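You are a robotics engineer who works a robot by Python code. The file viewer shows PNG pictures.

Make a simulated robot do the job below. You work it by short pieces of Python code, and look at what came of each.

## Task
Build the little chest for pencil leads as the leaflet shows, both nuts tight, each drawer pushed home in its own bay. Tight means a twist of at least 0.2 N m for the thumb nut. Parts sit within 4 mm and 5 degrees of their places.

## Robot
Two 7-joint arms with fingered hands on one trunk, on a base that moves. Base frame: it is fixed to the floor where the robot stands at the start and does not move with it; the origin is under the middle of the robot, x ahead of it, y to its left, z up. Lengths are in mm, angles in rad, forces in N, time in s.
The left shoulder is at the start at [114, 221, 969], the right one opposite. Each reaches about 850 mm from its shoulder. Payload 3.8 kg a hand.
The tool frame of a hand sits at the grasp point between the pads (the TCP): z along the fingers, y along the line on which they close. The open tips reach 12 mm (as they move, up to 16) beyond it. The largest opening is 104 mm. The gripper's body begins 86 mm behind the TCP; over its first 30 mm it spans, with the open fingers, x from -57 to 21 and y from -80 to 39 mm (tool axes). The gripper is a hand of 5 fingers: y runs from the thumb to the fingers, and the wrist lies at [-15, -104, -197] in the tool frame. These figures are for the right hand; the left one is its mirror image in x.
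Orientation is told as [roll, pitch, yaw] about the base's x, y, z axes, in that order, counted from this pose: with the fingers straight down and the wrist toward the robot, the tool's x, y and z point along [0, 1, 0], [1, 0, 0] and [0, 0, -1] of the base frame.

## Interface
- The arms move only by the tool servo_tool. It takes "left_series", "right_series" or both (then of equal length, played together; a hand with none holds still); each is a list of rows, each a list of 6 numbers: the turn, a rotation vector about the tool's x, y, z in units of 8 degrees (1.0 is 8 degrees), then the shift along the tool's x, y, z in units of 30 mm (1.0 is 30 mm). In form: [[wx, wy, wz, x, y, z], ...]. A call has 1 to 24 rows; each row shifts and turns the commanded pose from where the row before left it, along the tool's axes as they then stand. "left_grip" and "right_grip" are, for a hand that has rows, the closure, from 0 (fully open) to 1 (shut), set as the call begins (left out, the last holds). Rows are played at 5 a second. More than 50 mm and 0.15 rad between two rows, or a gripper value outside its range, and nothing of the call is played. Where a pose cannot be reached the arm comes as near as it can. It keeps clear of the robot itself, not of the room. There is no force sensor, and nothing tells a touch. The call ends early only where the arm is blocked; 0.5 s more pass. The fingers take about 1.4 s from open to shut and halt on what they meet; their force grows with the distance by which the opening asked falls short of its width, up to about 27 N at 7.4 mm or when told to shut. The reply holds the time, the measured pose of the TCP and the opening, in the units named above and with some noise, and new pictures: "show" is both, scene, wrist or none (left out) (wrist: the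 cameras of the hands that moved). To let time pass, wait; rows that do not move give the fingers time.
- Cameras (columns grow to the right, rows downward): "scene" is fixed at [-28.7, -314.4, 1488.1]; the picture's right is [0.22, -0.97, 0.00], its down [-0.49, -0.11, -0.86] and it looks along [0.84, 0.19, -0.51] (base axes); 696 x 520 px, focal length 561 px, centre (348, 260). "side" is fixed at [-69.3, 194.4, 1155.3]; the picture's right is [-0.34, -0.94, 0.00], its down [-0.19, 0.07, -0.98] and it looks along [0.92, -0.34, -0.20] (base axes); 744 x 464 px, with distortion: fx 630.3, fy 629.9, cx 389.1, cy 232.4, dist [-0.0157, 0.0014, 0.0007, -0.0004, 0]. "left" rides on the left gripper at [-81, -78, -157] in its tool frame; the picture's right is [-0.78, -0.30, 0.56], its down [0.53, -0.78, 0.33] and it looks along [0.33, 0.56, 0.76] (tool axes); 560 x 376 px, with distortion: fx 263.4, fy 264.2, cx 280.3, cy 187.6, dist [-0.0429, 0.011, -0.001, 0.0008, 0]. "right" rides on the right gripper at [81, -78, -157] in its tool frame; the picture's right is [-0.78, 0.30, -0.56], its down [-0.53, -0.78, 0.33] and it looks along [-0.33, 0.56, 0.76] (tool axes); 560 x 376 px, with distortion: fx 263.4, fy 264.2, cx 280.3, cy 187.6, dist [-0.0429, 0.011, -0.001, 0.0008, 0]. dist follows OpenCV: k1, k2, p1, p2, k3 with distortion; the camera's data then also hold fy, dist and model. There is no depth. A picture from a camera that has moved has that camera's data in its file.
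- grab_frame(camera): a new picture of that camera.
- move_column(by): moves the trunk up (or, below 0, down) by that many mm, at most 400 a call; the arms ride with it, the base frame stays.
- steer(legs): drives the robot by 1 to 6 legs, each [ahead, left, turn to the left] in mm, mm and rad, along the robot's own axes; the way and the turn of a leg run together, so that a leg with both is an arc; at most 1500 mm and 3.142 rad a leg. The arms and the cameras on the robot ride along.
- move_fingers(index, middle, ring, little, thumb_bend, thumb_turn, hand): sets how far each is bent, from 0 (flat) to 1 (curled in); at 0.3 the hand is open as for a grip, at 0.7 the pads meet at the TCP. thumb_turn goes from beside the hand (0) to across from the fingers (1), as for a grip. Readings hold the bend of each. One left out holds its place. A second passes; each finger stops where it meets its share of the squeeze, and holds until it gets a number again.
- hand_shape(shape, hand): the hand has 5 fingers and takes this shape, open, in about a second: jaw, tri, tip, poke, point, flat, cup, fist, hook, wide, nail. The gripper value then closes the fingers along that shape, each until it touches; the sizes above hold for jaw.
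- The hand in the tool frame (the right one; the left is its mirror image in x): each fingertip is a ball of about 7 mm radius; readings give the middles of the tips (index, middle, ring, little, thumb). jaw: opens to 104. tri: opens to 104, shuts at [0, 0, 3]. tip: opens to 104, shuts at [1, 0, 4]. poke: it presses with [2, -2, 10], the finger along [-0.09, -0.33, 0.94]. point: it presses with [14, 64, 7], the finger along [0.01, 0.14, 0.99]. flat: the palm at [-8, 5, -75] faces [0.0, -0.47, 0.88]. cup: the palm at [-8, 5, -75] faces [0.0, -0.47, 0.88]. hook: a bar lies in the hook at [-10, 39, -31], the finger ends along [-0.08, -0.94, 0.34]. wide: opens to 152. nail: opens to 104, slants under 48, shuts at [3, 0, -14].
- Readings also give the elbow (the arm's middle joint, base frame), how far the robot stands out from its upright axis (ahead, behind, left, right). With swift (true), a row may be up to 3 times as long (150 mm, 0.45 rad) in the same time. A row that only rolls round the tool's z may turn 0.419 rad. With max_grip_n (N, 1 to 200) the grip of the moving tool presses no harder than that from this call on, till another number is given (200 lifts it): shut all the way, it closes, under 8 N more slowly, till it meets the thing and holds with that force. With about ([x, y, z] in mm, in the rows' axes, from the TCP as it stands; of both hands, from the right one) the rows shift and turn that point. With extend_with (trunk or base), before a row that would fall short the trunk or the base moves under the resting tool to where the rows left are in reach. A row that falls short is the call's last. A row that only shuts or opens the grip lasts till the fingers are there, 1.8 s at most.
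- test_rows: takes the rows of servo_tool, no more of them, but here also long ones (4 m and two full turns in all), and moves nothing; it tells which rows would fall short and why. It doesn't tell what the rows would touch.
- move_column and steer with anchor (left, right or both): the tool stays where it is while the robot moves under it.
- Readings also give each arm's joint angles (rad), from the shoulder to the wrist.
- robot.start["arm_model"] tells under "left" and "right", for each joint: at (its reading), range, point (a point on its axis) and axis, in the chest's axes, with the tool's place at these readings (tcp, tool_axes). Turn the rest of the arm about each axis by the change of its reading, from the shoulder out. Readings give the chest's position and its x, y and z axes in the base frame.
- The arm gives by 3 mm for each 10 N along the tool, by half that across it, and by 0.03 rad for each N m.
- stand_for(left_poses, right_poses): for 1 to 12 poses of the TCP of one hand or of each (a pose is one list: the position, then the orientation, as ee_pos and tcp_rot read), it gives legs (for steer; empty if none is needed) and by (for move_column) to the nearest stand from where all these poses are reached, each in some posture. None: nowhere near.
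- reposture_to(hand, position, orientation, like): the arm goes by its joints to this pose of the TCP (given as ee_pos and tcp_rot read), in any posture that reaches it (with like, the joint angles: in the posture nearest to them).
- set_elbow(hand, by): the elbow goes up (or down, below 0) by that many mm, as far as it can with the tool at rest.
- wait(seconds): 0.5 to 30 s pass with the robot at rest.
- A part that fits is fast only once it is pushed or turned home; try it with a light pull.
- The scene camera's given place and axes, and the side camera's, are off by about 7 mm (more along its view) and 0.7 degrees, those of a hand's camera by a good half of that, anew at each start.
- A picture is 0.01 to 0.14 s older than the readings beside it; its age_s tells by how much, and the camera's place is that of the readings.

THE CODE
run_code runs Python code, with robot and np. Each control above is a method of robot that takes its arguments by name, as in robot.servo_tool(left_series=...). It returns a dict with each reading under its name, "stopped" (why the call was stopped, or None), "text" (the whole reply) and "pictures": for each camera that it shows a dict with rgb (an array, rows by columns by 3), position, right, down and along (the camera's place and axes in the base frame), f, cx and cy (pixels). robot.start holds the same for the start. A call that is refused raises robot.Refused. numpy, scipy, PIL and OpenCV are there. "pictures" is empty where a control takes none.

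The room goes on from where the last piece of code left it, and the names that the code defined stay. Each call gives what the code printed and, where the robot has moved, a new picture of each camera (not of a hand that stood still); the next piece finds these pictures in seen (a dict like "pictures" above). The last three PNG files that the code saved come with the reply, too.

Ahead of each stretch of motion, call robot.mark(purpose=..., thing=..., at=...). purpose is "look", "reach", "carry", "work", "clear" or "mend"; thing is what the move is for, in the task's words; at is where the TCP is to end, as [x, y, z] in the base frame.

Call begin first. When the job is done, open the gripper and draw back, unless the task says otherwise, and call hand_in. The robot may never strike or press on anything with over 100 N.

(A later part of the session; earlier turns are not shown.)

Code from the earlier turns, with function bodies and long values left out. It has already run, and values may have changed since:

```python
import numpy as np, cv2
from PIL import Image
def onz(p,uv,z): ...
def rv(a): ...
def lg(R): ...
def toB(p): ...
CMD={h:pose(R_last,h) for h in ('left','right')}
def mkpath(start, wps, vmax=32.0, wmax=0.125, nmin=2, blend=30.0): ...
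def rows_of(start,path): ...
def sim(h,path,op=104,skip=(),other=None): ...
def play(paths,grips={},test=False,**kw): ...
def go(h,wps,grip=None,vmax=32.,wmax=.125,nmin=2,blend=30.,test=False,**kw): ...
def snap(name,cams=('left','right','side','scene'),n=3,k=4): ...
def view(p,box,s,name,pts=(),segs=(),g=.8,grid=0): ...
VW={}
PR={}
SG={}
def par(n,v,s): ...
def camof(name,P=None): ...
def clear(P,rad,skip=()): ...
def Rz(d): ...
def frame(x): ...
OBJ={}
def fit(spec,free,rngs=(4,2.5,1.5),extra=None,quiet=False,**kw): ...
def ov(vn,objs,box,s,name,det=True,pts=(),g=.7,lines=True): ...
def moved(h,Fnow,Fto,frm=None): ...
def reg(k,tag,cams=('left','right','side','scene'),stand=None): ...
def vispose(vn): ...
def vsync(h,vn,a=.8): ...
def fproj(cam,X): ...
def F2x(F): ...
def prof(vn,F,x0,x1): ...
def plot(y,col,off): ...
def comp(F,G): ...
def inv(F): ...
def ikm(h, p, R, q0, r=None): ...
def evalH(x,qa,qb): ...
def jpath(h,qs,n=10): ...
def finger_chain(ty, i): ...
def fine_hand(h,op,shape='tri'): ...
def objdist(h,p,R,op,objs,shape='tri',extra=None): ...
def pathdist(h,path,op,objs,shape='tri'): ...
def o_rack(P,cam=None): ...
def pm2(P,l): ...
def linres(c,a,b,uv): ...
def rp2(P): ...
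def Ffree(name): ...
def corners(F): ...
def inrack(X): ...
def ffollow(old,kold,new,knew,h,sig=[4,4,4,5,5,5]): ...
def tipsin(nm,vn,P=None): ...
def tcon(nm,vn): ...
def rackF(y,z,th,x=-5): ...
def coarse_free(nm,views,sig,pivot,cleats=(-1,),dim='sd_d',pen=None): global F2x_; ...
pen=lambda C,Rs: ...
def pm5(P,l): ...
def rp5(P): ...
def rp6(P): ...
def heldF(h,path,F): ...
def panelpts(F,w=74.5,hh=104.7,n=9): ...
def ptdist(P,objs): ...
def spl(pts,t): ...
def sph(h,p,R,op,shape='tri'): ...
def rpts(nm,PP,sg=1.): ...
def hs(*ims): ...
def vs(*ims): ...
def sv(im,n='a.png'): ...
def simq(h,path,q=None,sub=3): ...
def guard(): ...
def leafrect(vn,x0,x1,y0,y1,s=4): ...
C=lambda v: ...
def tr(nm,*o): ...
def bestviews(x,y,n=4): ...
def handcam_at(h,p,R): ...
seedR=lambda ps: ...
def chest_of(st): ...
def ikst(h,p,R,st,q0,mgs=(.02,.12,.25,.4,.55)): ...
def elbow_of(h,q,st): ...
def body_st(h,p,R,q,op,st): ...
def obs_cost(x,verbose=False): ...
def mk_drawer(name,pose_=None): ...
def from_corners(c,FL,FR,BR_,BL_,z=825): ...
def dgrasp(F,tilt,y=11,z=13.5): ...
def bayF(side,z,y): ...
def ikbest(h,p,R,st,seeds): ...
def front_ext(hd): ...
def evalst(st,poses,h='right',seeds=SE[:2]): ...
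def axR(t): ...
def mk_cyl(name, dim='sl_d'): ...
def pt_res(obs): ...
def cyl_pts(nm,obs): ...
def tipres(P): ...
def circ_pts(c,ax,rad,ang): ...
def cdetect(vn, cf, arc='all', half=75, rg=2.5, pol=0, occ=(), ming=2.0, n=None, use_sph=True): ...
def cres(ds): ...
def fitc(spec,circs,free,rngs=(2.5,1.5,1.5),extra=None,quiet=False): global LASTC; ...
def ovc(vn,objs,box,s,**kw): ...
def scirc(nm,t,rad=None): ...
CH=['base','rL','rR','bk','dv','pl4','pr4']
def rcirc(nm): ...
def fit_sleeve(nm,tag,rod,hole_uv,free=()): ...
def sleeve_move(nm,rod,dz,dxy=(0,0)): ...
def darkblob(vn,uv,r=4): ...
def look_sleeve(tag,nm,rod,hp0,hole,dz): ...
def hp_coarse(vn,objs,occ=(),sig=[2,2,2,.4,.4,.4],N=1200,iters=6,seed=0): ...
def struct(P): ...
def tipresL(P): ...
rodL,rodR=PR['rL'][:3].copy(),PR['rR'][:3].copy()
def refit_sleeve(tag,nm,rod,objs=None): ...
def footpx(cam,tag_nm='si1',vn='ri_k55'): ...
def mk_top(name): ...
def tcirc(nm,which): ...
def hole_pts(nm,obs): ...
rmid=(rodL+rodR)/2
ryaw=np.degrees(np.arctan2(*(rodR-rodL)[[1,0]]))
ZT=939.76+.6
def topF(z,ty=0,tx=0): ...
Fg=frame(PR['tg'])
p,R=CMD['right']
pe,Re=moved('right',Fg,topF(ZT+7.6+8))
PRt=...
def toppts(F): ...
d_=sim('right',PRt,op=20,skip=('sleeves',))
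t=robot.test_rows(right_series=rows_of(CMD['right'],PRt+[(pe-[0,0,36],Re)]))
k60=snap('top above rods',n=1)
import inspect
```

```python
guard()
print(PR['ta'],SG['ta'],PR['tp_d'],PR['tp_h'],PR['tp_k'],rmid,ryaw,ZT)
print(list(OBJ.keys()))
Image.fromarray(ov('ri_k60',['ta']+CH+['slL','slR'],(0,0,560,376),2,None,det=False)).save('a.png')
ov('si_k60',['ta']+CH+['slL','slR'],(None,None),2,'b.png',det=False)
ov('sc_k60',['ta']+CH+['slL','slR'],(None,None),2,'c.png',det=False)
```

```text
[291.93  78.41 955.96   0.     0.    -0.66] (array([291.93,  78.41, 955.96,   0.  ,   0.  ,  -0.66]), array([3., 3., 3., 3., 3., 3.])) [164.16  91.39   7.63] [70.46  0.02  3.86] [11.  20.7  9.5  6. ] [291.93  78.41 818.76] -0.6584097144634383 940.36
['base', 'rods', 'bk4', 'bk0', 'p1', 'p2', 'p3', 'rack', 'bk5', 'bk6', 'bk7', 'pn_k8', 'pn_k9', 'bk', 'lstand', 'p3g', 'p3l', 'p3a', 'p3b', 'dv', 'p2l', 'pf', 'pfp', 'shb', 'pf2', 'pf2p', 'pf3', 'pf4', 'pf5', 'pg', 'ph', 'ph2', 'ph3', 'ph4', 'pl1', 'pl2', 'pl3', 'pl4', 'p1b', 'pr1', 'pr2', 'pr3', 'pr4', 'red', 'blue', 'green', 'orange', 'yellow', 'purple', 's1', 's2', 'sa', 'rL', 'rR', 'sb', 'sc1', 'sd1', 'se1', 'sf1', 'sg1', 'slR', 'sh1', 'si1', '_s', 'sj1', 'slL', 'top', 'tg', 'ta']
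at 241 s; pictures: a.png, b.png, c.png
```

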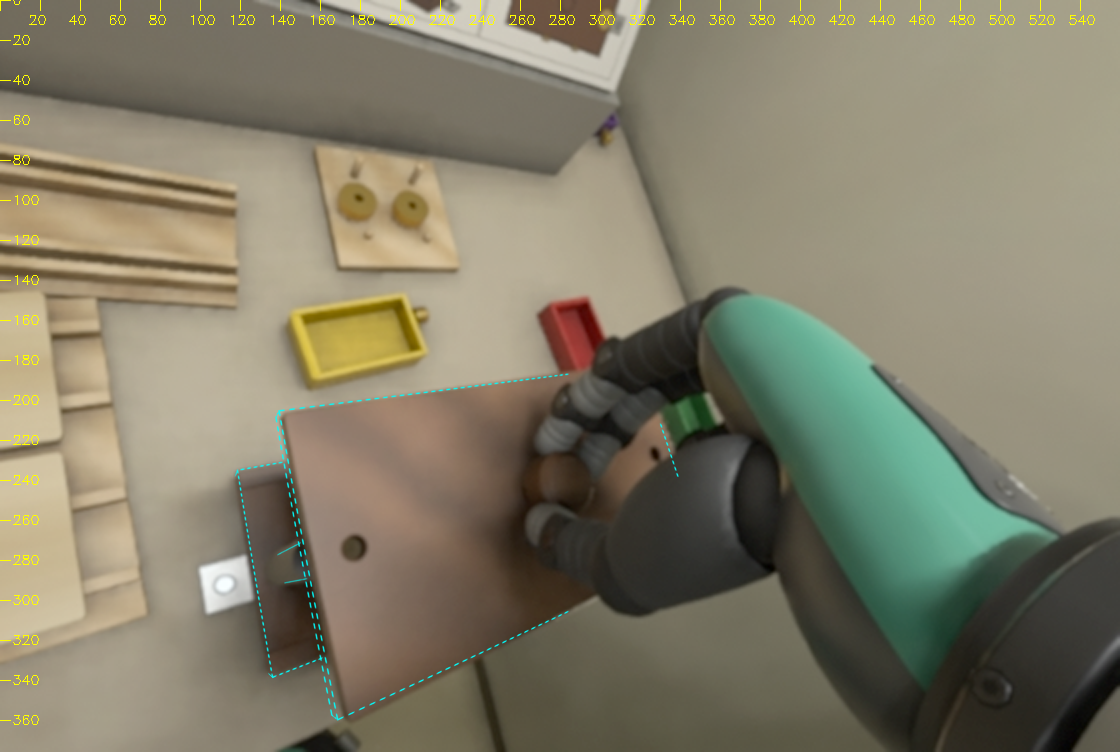

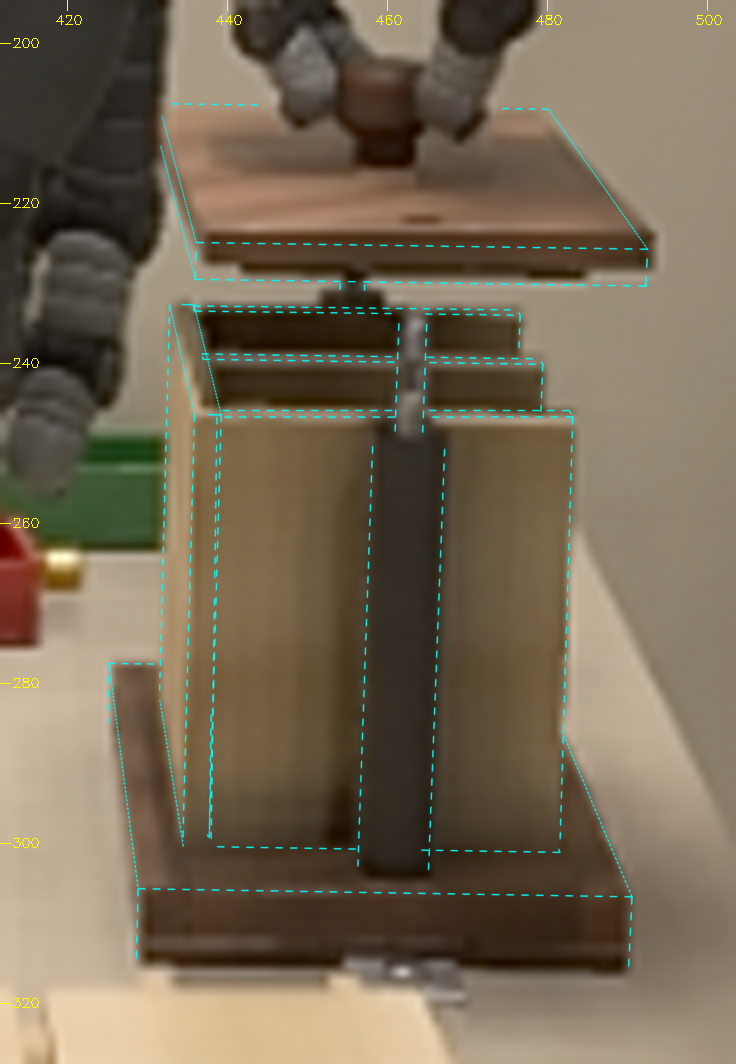

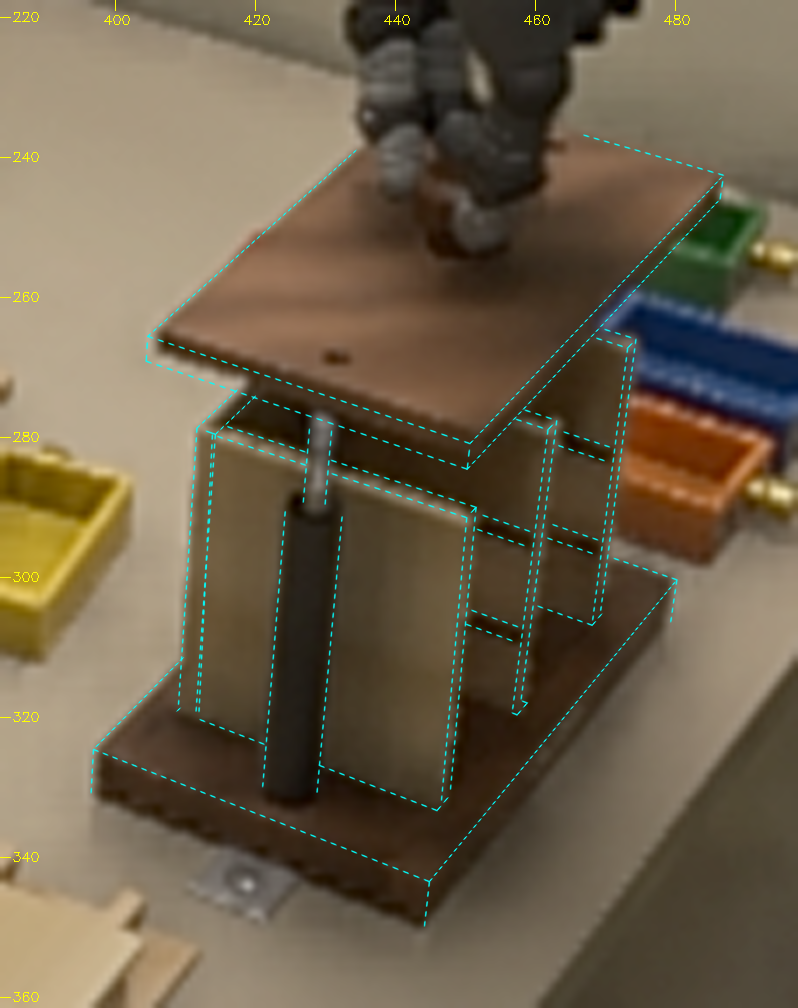

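```python
guard()
print(VW['ri_k60']['hp'][0],CMD['right'][0])
fit({'ri_k60':(['base','slL','lstand','rack'],['ta','pl4'])},['hp_ri_k60'],rngs=(3,2,1.5))
PR['ta']=PR['ta']+[2,-1,1,0,1.5,0]
fitc({'ri_k60':(['ta','base','slL','lstand'],['pl4']),'si_k60':(['ta'],CH),'sc_k60':(['ta'],CH)},[('ri_k60',tcirc('ta','L'),dict(pol=1)),('ri_k60',tcirc('ta','R'),dict(pol=1,use_sph=False))],['ta','hp_ri_k60'],rngs=(3,2,1.5,1.2))
Image.fromarray(ovc('ri_k60',['ta','base','slL','lstand'],(90,170,370,376),4)).save('a.png')
a=ov('si_k60',['ta','rL','rR'],(425,195,500,255),10,None);b=ov('sc_k60',['ta','rL','rR'],(395,225,495,300),8,None)
Image.fromarray(a).save('b.png');Image.fromarray(b).save('c.png')
```

```text
[294.78  78.93 975.95] [293.23  79.29 974.16]
hp_ri_k60 [ 2.07  0.55 -0.21 -0.17 -0.03  0.19] +- [0.32 0.31 0.47 0.11 0.11 0.04]
   ri_k60 125 0.37
ta [295.45  78.27 956.18   0.12   0.84   0.62] +- [0.25 0.18 0.17 0.23 0.1  0.09]
hp_ri_k60 [ 1.98 -0.19 -1.57  0.11 -0.09  0.21] +- [0.24 0.19 0.24 0.07 0.09 0.04]
   ri_k60 286 0.51   si_k60 53 1.05   sc_k60 53 0.42
circles [('ri_k60', 23, 0.27), ('ri_k60', 15, 1.56)]
at 241 s; pictures: a.png, b.png, c.png
```

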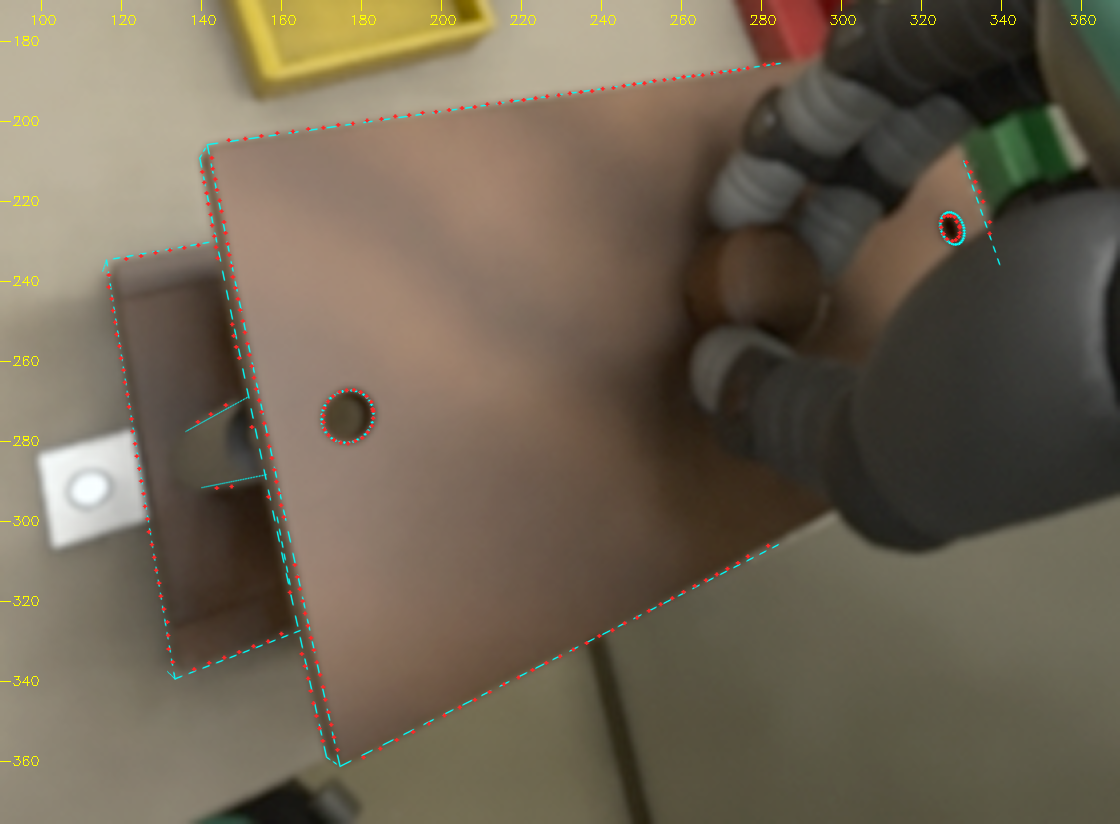

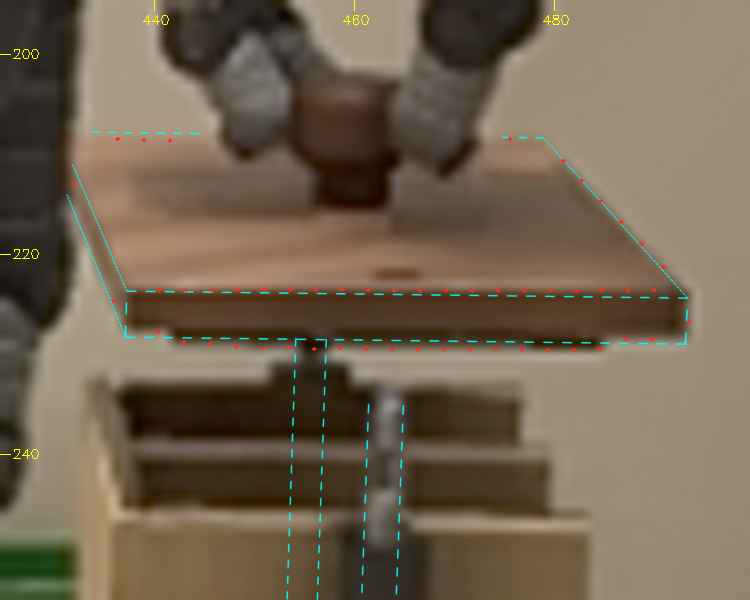

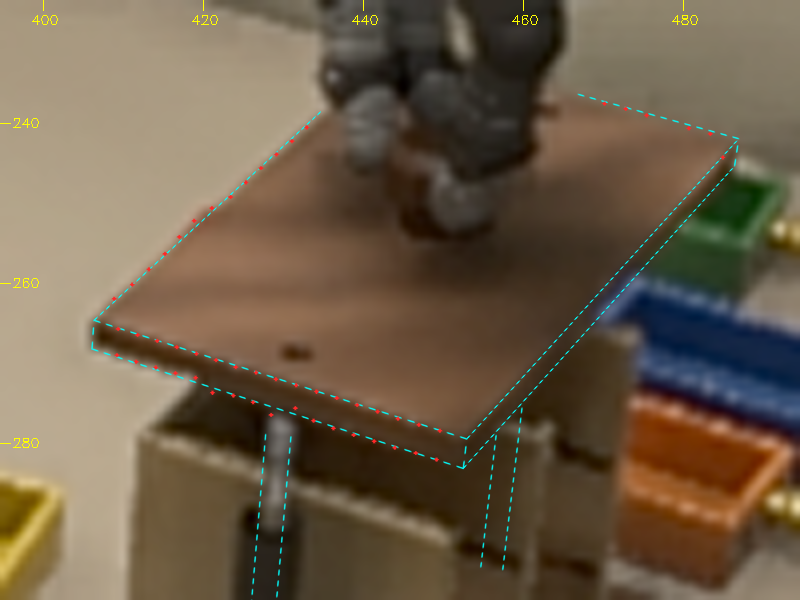

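```python
guard()
ov('le_k60',['ta']+CH+['slL','slR'],(None,None),2,'a.png',det=False)
```

```text
at 241 s; pictures: a.png
```

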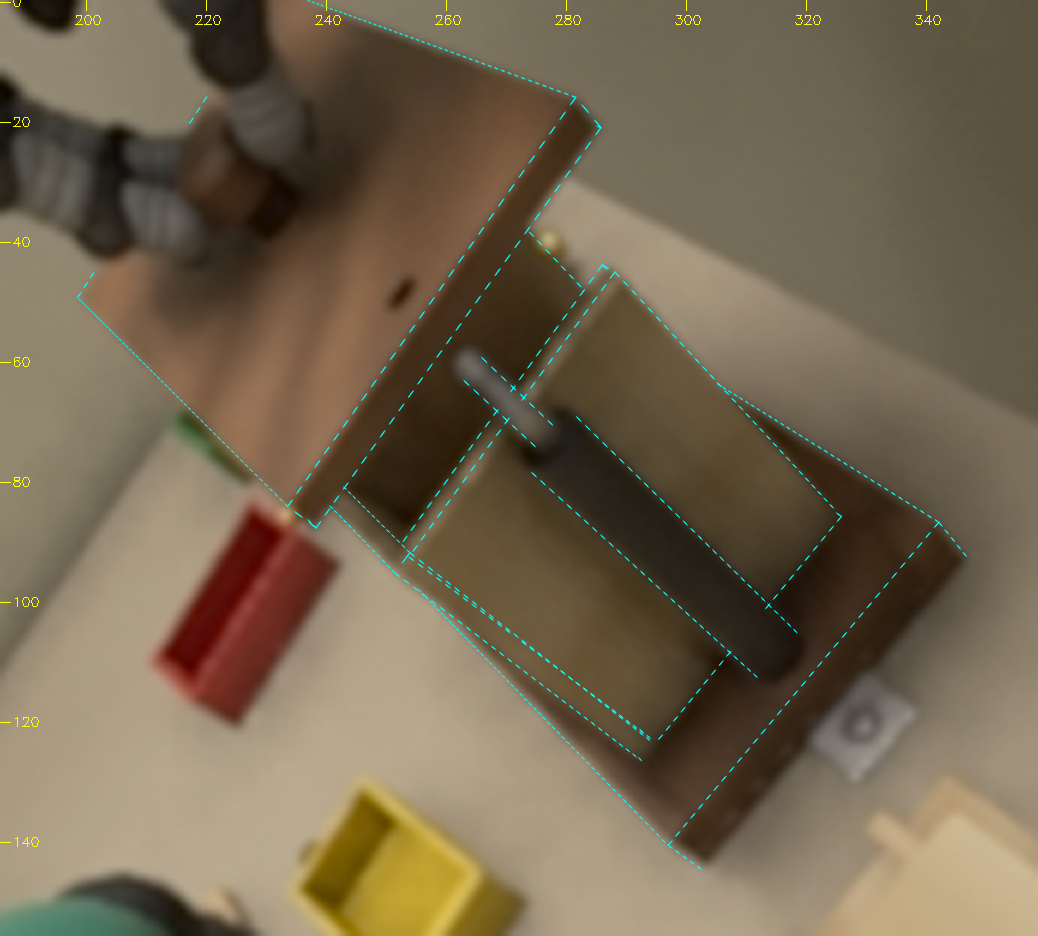

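```python
guard()
def fit_top(tag,nm,free=(),useL=True,circR=True,rngs=(2.5,1.5,1.2)):
    spec={'ri_'+tag:([nm,'base','slL','lstand','rack'],['pl4']),'si_'+tag:([nm],CH,{nm:(4,)}),'sc_'+tag:([nm],CH,{nm:(4,)})}
    fr=[nm,'hp_ri_'+tag]+list(free)
    if useL: spec['le_'+tag]=([nm,'base','slL','rL','pl4'],['bk','dv'],{nm:(4,)}); fr.append('hp_le_'+tag)
    cs=[('ri_'+tag,tcirc(nm,'L'),dict(pol=1))]
    if circR: cs.append(('ri_'+tag,tcirc(nm,'R'),dict(pol=1,use_sph=False)))
    fitc(spec,cs,fr,rngs=rngs)
    p,R=frame(PR[nm]); x,y,rh=PR['tp_h']; t=PR['tp_d'][2]
    for s,rn in((-1,'rL'),(1,'rR')):
        c=p+R@np.array([s*x,y,-t]); print(rn,'hole',c,'rod',PR[rn][:5])
fit_top('k60','ta')
print(rodL,rodR)
sv_=(PR['tp_d'].copy(),PR['tp_h'].copy(),PR['ta'].copy(),PR['hp_ri_k60'].copy(),PR['hp_le_k60'].copy())
print(SG['tp_d'],SG['tp_h'])
fit_top('k60','ta',free=['tp_d','tp_h'])
```

```text
ta [295.22  78.59 956.44  -0.16   1.09   0.59] +- [0.25 0.15 0.17 0.22 0.1  0.08]
hp_ri_k60 [ 1.8   0.14 -1.21  0.01 -0.13  0.18] +- [0.24 0.16 0.24 0.06 0.09 0.04]
hp_le_k60 [-0.6   0.2   1.3   0.03  0.02  0.  ] +- [0.51 0.43 0.48 0.08 0.1  0.1 ]
   ri_k60 284 0.49   si_k60 32 0.53   sc_k60 36 0.54   le_k60 183 0.51
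circles [('ri_k60', 23, 0.28), ('ri_k60', 15, 1.31)]
rL hole [224.63  77.86 950.15] rod [221.42  79.29 818.76  -0.    -0.  ]
rR hole [365.52  79.31 947.47] rod [362.35  77.57 818.76   0.     0.  ]
[221.51  79.22 818.76] [362.35  77.6  818.76]
(array([165. ,  90.5,   8.5]), array([1., 1., 1.])) (array([70.45,  0.  ,  3.5 ]), array([0.1, 0.3, 0.4]))
ta [295.75  78.53 956.37  -0.14   1.11   0.59] +- [0.33 0.16 0.19 0.24 0.11 0.08]
hp_ri_k60 [ 2.01  0.03 -1.11  0.02 -0.05  0.19] +- [0.27 0.17 0.28 0.06 0.1  0.04]
tp_d [165.14  91.51   7.55] +- [0.33 0.21 0.66]
tp_h [70.52 -0.07  3.74] +- [0.09 0.13 0.07]
hp_le_k60 [-0.73  0.2   1.3   0.04 -0.01 -0.  ] +- [0.53 0.43 0.48 0.08 0.1  0.1 ]
   ri_k60 292 0.51   si_k60 31 0.51   sc_k60 36 0.57   le_k60 183 0.5
circles [('ri_k60', 22, 0.47), ('ri_k60', 14, 1.2)]
rL hole [225.1   77.72 950.18] rod [221.42  79.29 818.76  -0.    -0.  ]
rR hole [366.11  79.16 947.45] rod [362.35  77.57 818.76   0.     0.  ]
at 241 s; pictures: none, as the robot has not moved
```

```python
guard()
PR['tp_d']=np.array([164.7,91.45,7.6]); PR['tp_h']=np.array([70.47,0.,3.8])
fit_top('k60','ta')
vsync('right','ri_k60'); print(CMD['right'][0])
# hand pose from vision as the reference for the plate
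pv,Rv=vispose('ri_k60'); print('vis',pv)
tgt=moved('right',frame(PR['ta']),topF(952.3,-1.0,0),frm=(pv,Rv)); print(tgt[0],np.degrees(lg(tgt[1]@CMD['right'][1].T)))
```

```text
ta [295.57  78.53 956.44  -0.12   1.04   0.59] +- [0.25 0.15 0.17 0.22 0.09 0.08]
hp_ri_k60 [ 2.    0.07 -1.24  0.03 -0.06  0.19] +- [0.24 0.16 0.24 0.06 0.08 0.04]
hp_le_k60 [-0.71  0.22  1.25  0.04 -0.02 -0.01] +- [0.51 0.43 0.48 0.08 0.1  0.1 ]
   ri_k60 289 0.52   si_k60 32 0.59   sc_k60 36 0.56   le_k60 183 0.51
circles [('ri_k60', 23, 0.32), ('ri_k60', 15, 1.33)]
rL hole [224.98  77.79 950.12] rod [221.42  79.29 818.76  -0.    -0.  ]
rR hole [365.89  79.23 947.56] rod [362.35  77.57 818.76   0.     0.  ]
[296.07  79.06 974.6 ]
vis [296.77  79.   974.71]
[292.49  78.83 970.61] [ 0.18 -2.01 -1.21]
at 241 s; pictures: none, as the robot has not moved
```

```python
guard()
robot.mark(purpose='carry',thing='top plate',at=toB(tgt[0]))
r=go('right',[tgt],nmin=4)
k61=snap('k61'); reg(k61,'k61')
OBJ['tb']=mk_top('tb'); par('tb',[291.9,78.4,952.3,0,-1,-.66],[3,3,3,3,3,3])
PR['hp_le_k61']=PR['hp_le_k60'].copy()
fit({'ri_k61':(['base','slL','lstand','rack'],['tb','pl4'])},['hp_ri_k61'],rngs=(3,2,1.5))
fit_top('k61','tb')
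Image.fromarray(ovc('ri_k61',['tb','base','slL','lstand'],(90,170,370,376),4)).save('a.png')
a=ov('si_k61',['tb','rL','rR'],(425,195,500,255),10,None);b=ov('le_k61',['tb','rL','rR'],(190,0,300,100),9,None)
Image.fromarray(a).save('b.png');Image.fromarray(b).save('c.png')
```

```text
right t 241.8 pos [292.17  76.89 972.1 ] err [-0.31 -1.94  1.49] rot err deg [-0.26  0.41  0.12] w 16.0 q [1.641, 1.007, -1.588, 2.281, -2.232, 1.806, -1.251] elbow [ 529.54 -147.92 1176.7 ] chest [  68.02 -347.27 1185.1 ]  
hp_ri_k61 [ 2.32  1.25  0.31 -0.09 -0.02  0.09] +- [0.31 0.28 0.45 0.1  0.11 0.04]
   ri_k61 126 0.44
tb [293.57  78.1  951.52   0.2   -3.24  -1.42] +- [0.26 0.15 0.18 0.26 0.1  0.09]
hp_ri_k61 [ 2.12  0.66 -0.83  0.13 -0.12  0.11] +- [0.25 0.16 0.24 0.06 0.09 0.04]
hp_le_k61 [-0.51  0.37  1.75  0.01  0.   -0.02] +- [0.52 0.44 0.5  0.08 0.1  0.1 ]
   ri_k61 217 0.51   si_k61 33 0.55   sc_k61 39 0.62   le_k61 190 0.46
circles [('ri_k61', 16, 0.8), ('ri_k61', 13, 1.45)]
rL hole [223.66  79.87 939.95] rod [221.42  79.29 818.76  -0.    -0.  ]
rR hole [364.33  76.36 947.9 ] rod [362.35  77.57 818.76   0.     0.  ]
at 243 s; pictures: scene, right, side, a.png, b.png, c.png
```

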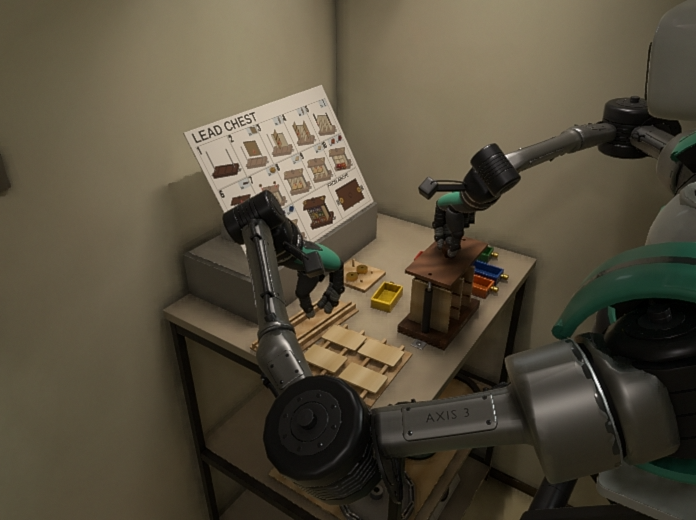

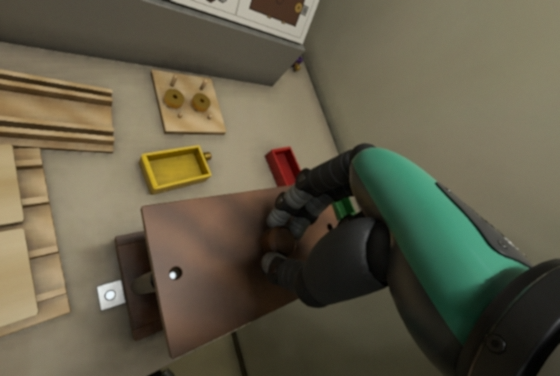

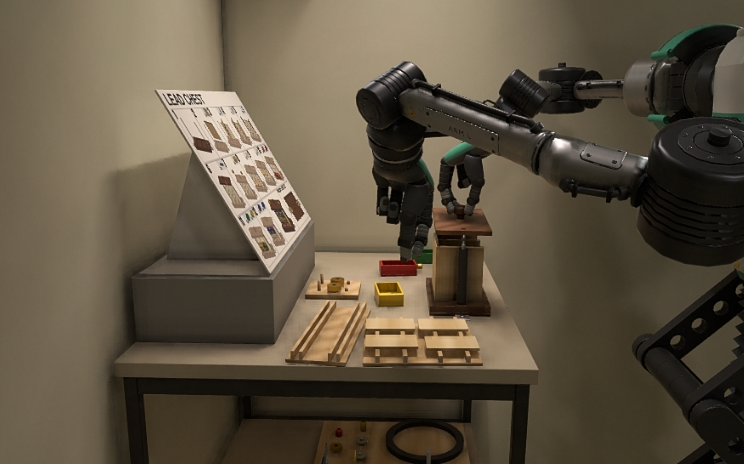

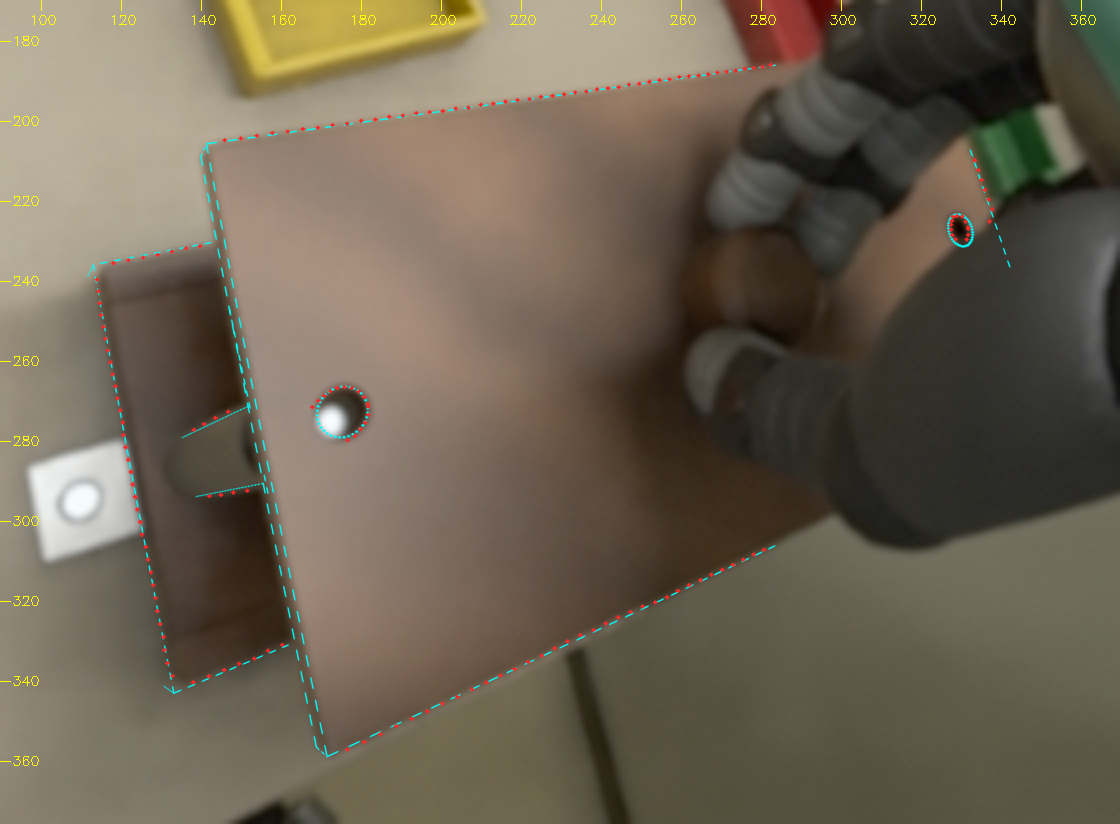

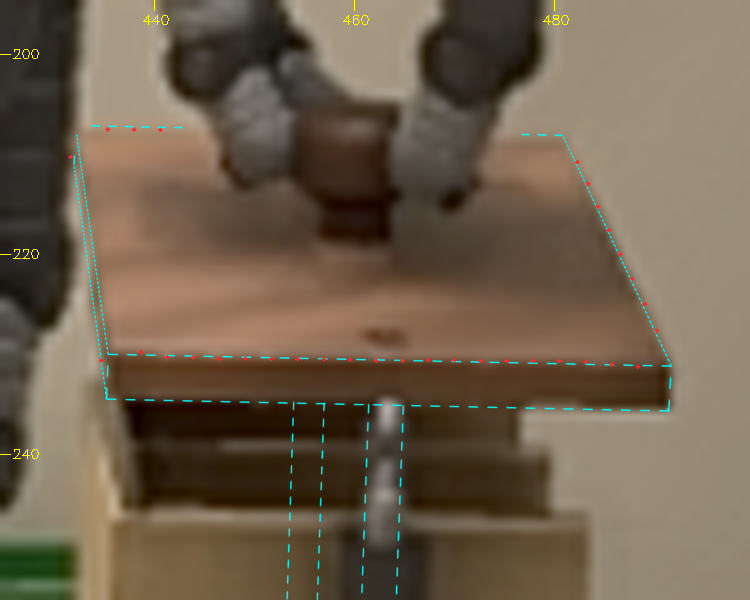

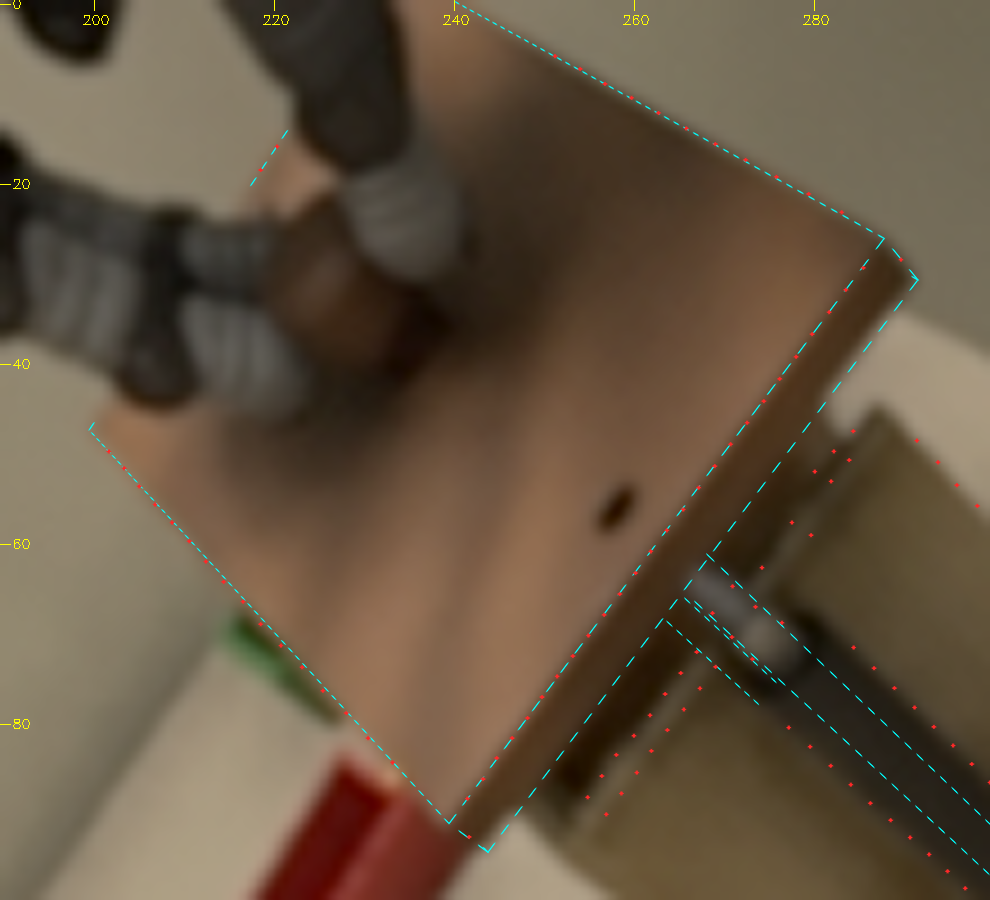

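```python
guard()
def holeview(vn,nm,box,s=24,side=-1):
    cam=camof(vn); im=view(cam,box,s,None,(),g=.9,grid=10); f=lambda uv:(np.array(uv)-box[:2]+.5)*s-.5
    p,R=frame(PR[nm]); x,y,rh=PR['tp_h']; t=PR['tp_d'][2]; rod=PR['rL' if side<0 else 'rR']
    for c,ax,rad,col in [(p+R@[side*x,y,0],R[:,2],rh,(0,255,255)),(p+R@[side*x,y,-t],R[:,2],rh,(0,255,0)),(np.r_[rod[:2],939.8],np.array([0,0,1.]),2.84,(255,0,0))]:
        for u_ in f(fproj(cam,circ_pts(c,ax,rad,np.arange(0,360,10.)))): cv2.circle(im,tuple(np.round(u_*16).astype(int)),24,col,-1,cv2.LINE_AA,4)
    return im
Image.fromarray(holeview('ri_k61','tb',(158,256,194,292))).save('a.png')
print(camof('ri_k61')['position'], k61['tips']['right'][[0,1,4]], k60['tips']['right'][[0,1,4]])
```

```text
[ 174.21   78.48 1123.72] [[  9.3  14.    4. ]
 [ -9.3  13.1   3.2]
 [  0.4 -17.2   3.3]] [[  9.   14.3   3.6]
 [ -9.6  14.    4.5]
 [ -0.2 -17.5   3. ]]
at 243 s; pictures: a.png
```

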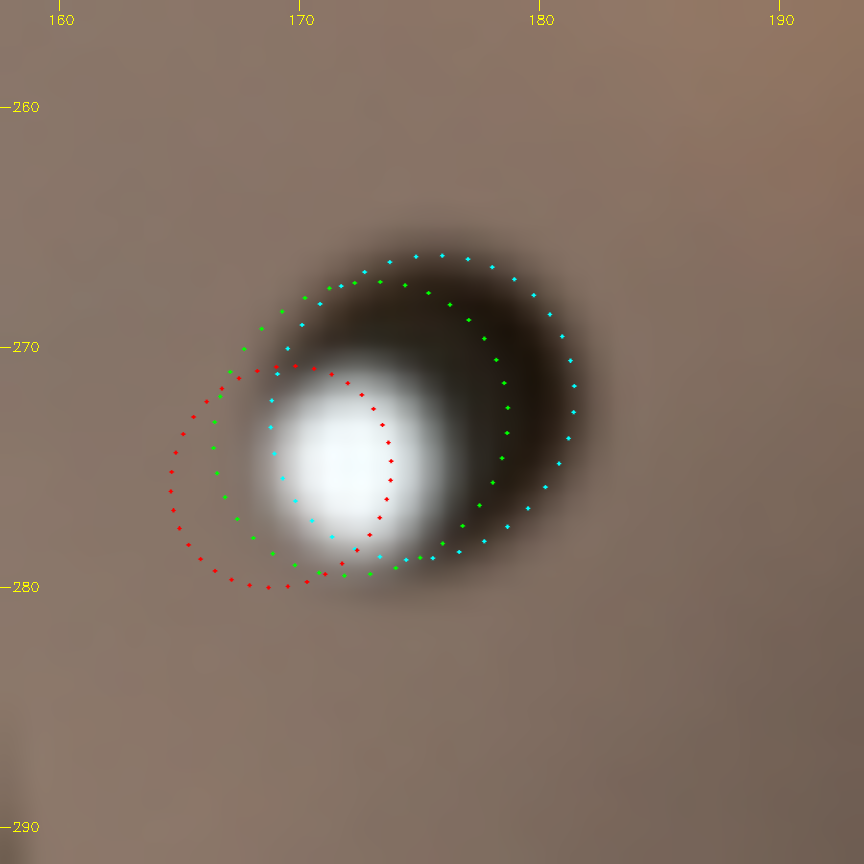

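```python
guard()
cam=camof('ri_k61'); p,R=frame(PR['tb']); hb=p+R@[-70.47,0,-7.6]; print('hole bottom px',fproj(cam,hb),hb)
for uv in [(171.7,275.3),(172.3,274.7)]:
    print(onz(cam,uv,939.8) if True else '')
print(PR['slL'],PR['sl_d'])
def drawc(vn,box,s,cs,g=.6):
    cam=camof(vn); im=view(cam,box,s,None,(),g=g,grid=10); f=lambda uv:(np.array(uv)-box[:2]+.5)*s-.5
    for c,ax,rad,col in cs:
        for u_ in f(fproj(cam,circ_pts(np.array(c,float),np.array(ax,float),rad,np.arange(0,360,10.)))): cv2.circle(im,tuple(np.round(u_*16).astype(int)),20,col,-1,cv2.LINE_AA,4)
    return im
sl=PR['slL']; top_=sl[:3]+axR(sl[3:5])@[0,0,94.8]
Image.fromarray(drawc('ri_k61',(100,250,190,320),12,[(sl[:3],(0,0,1),7.4,(0,255,255)),(top_,(0,0,1),7.4,(0,255,0)),(np.r_[PR['rL'][:2],939.8],(0,0,1),2.84,(255,0,0))])).save('a.png')
Image.fromarray(drawc('ri_k60',(100,250,190,320),12,[(sl[:3],(0,0,1),7.4,(0,255,255)),(top_,(0,0,1),7.4,(0,255,0)),(np.r_[PR['rL'][:2],939.8],(0,0,1),2.84,(255,0,0))])).save('b.png')
```

```text
hole bottom px [172.6  273.32] [223.66  79.87 939.95]
[222.88  78.84 939.8 ]
[223.32  79.09 939.8 ]
[221.51  79.22 818.76   0.     0.  ] [ 7.41 94.77]
at 243 s; pictures: a.png, b.png
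```

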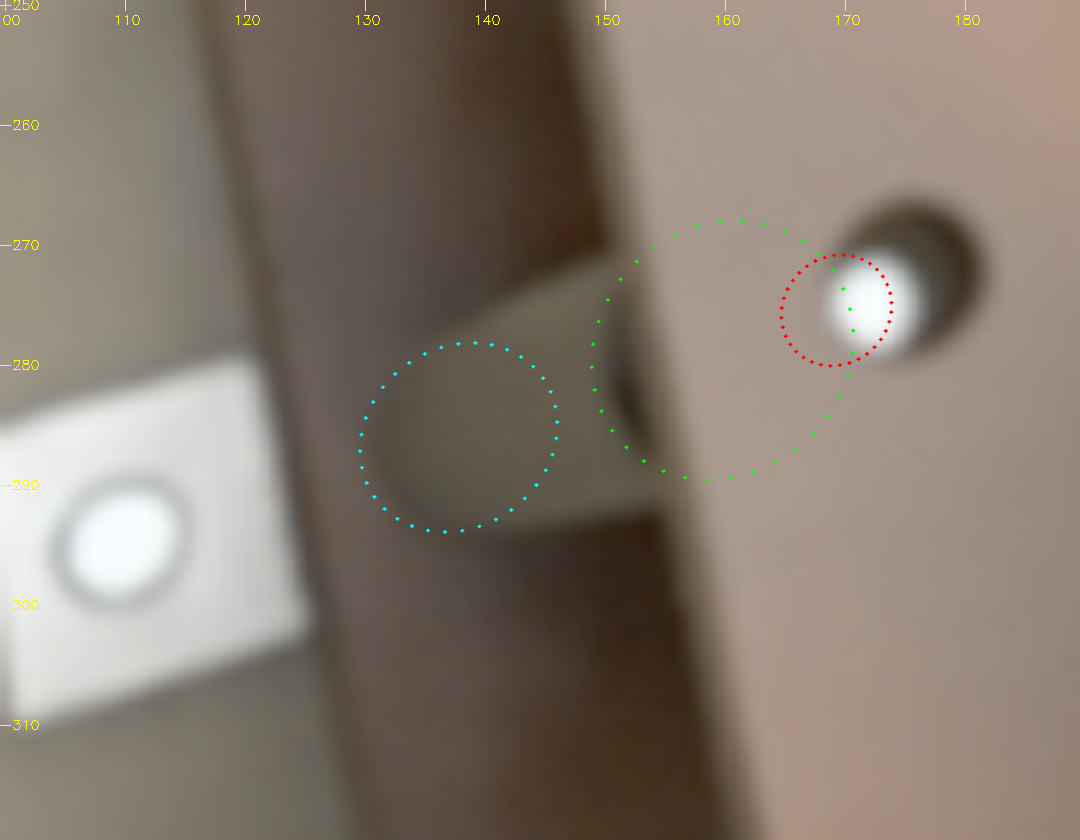

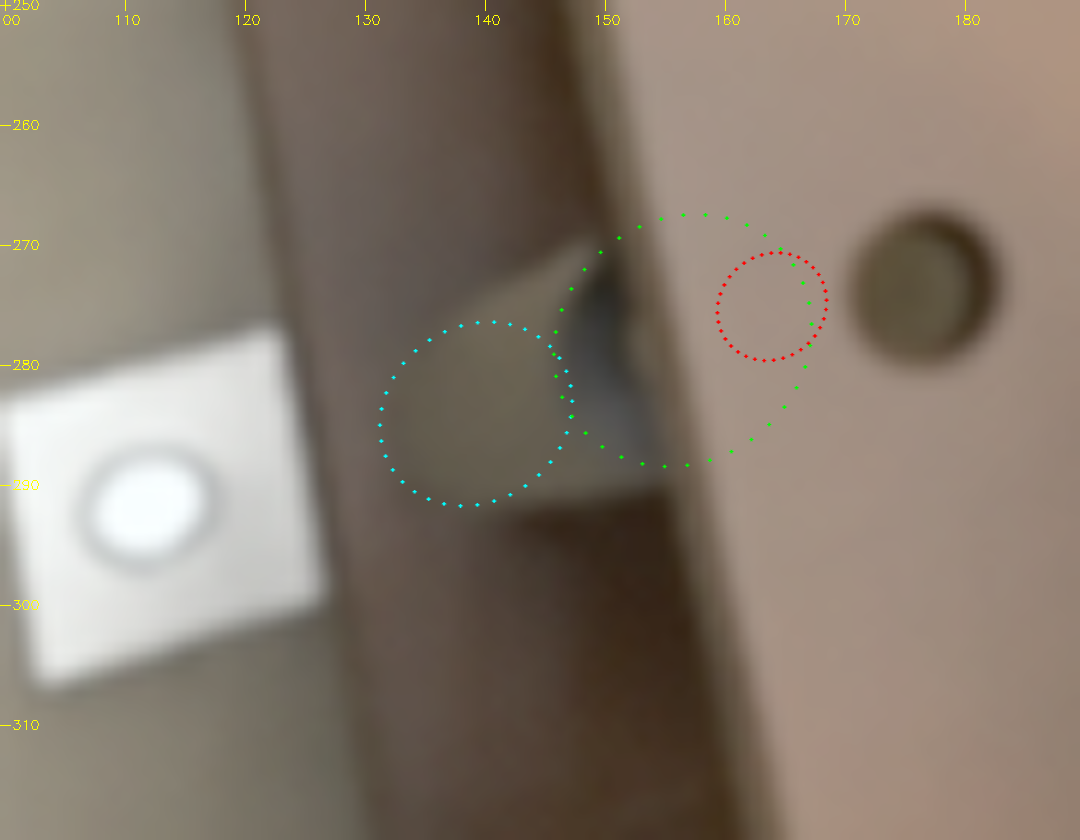

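```python
guard()
p,R=CMD['right']; R1=Rz(.72)@R; p1=p+[-.55,0,0]
robot.mark(purpose='carry',thing='top plate',at=toB(p1+[0,0,-5]))
r=play({'right':[(p1,R1),(p1+[0,0,-.7],R1),(p1+[0,0,-2.2],R1),(p1+[0,0,-3.9],R1),(p1+[0,0,-5],R1)]})
k62=snap('k62'); reg(k62,'k62')
OBJ['tc']=mk_top('tc'); par('tc',[293,78.1,946.5,0,-3.2,-.7],[3,3,3,3,3,3])
PR['hp_le_k62']=PR['hp_le_k61'].copy()
fit({'ri_k62':(['base','slL','lstand','rack'],['tc','pl4'])},['hp_ri_k62'],rngs=(3,2,1.5))
fit_top('k62','tc')
Image.fromarray(holeview('ri_k62','tc',(158,256,194,292))).save('a.png')
a=ov('si_k62',['tc','rL','rR'],(425,195,500,255),10,None);b=ovc('ri_k62',['tc','base','slL','lstand'],(90,170,370,376),4)
Image.fromarray(a).save('b.png');Image.fromarray(b).save('c.png')
```

```text
right t 244.4 pos [291.83  78.68 965.8 ] err [-0.11 -0.15  0.19] rot err deg [-0.12  0.13 -0.31] w 16.0 q [1.632, 1.0, -1.597, 2.281, -2.248, 1.803, -1.246] elbow [ 526.91 -145.17 1173.4 ] chest [  67.99 -347.18 1185.1 ]  
hp_ri_k62 [ 1.36  0.24  0.95 -0.1   0.06  0.1 ] +- [0.3  0.26 0.43 0.1  0.11 0.04]
   ri_k62 129 0.5
tc [292.46  78.02 947.49   0.23  -3.37  -0.87] +- [0.25 0.15 0.18 0.26 0.1  0.09]
hp_ri_k62 [ 1.04 -0.22  0.36  0.04 -0.07  0.1 ] +- [0.24 0.16 0.23 0.06 0.09 0.04]
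hp_le_k62 [-0.43  0.3   1.81  0.01 -0.01  0.03] +- [0.53 0.44 0.51 0.09 0.1  0.1 ]
   ri_k62 216 0.47   si_k62 34 0.55   sc_k62 39 0.64   le_k62 179 0.47
circles [('ri_k62', 22, 1.05), ('ri_k62', 13, 1.56)]
rL hole [222.57  79.13 935.75] rod [221.42  79.29 818.76  -0.    -0.  ]
rR hole [363.25  76.97 944.05] rod [362.35  77.57 818.76   0.     0.  ]
at 246 s; pictures: scene, right, side, a.png, b.png, c.png
```

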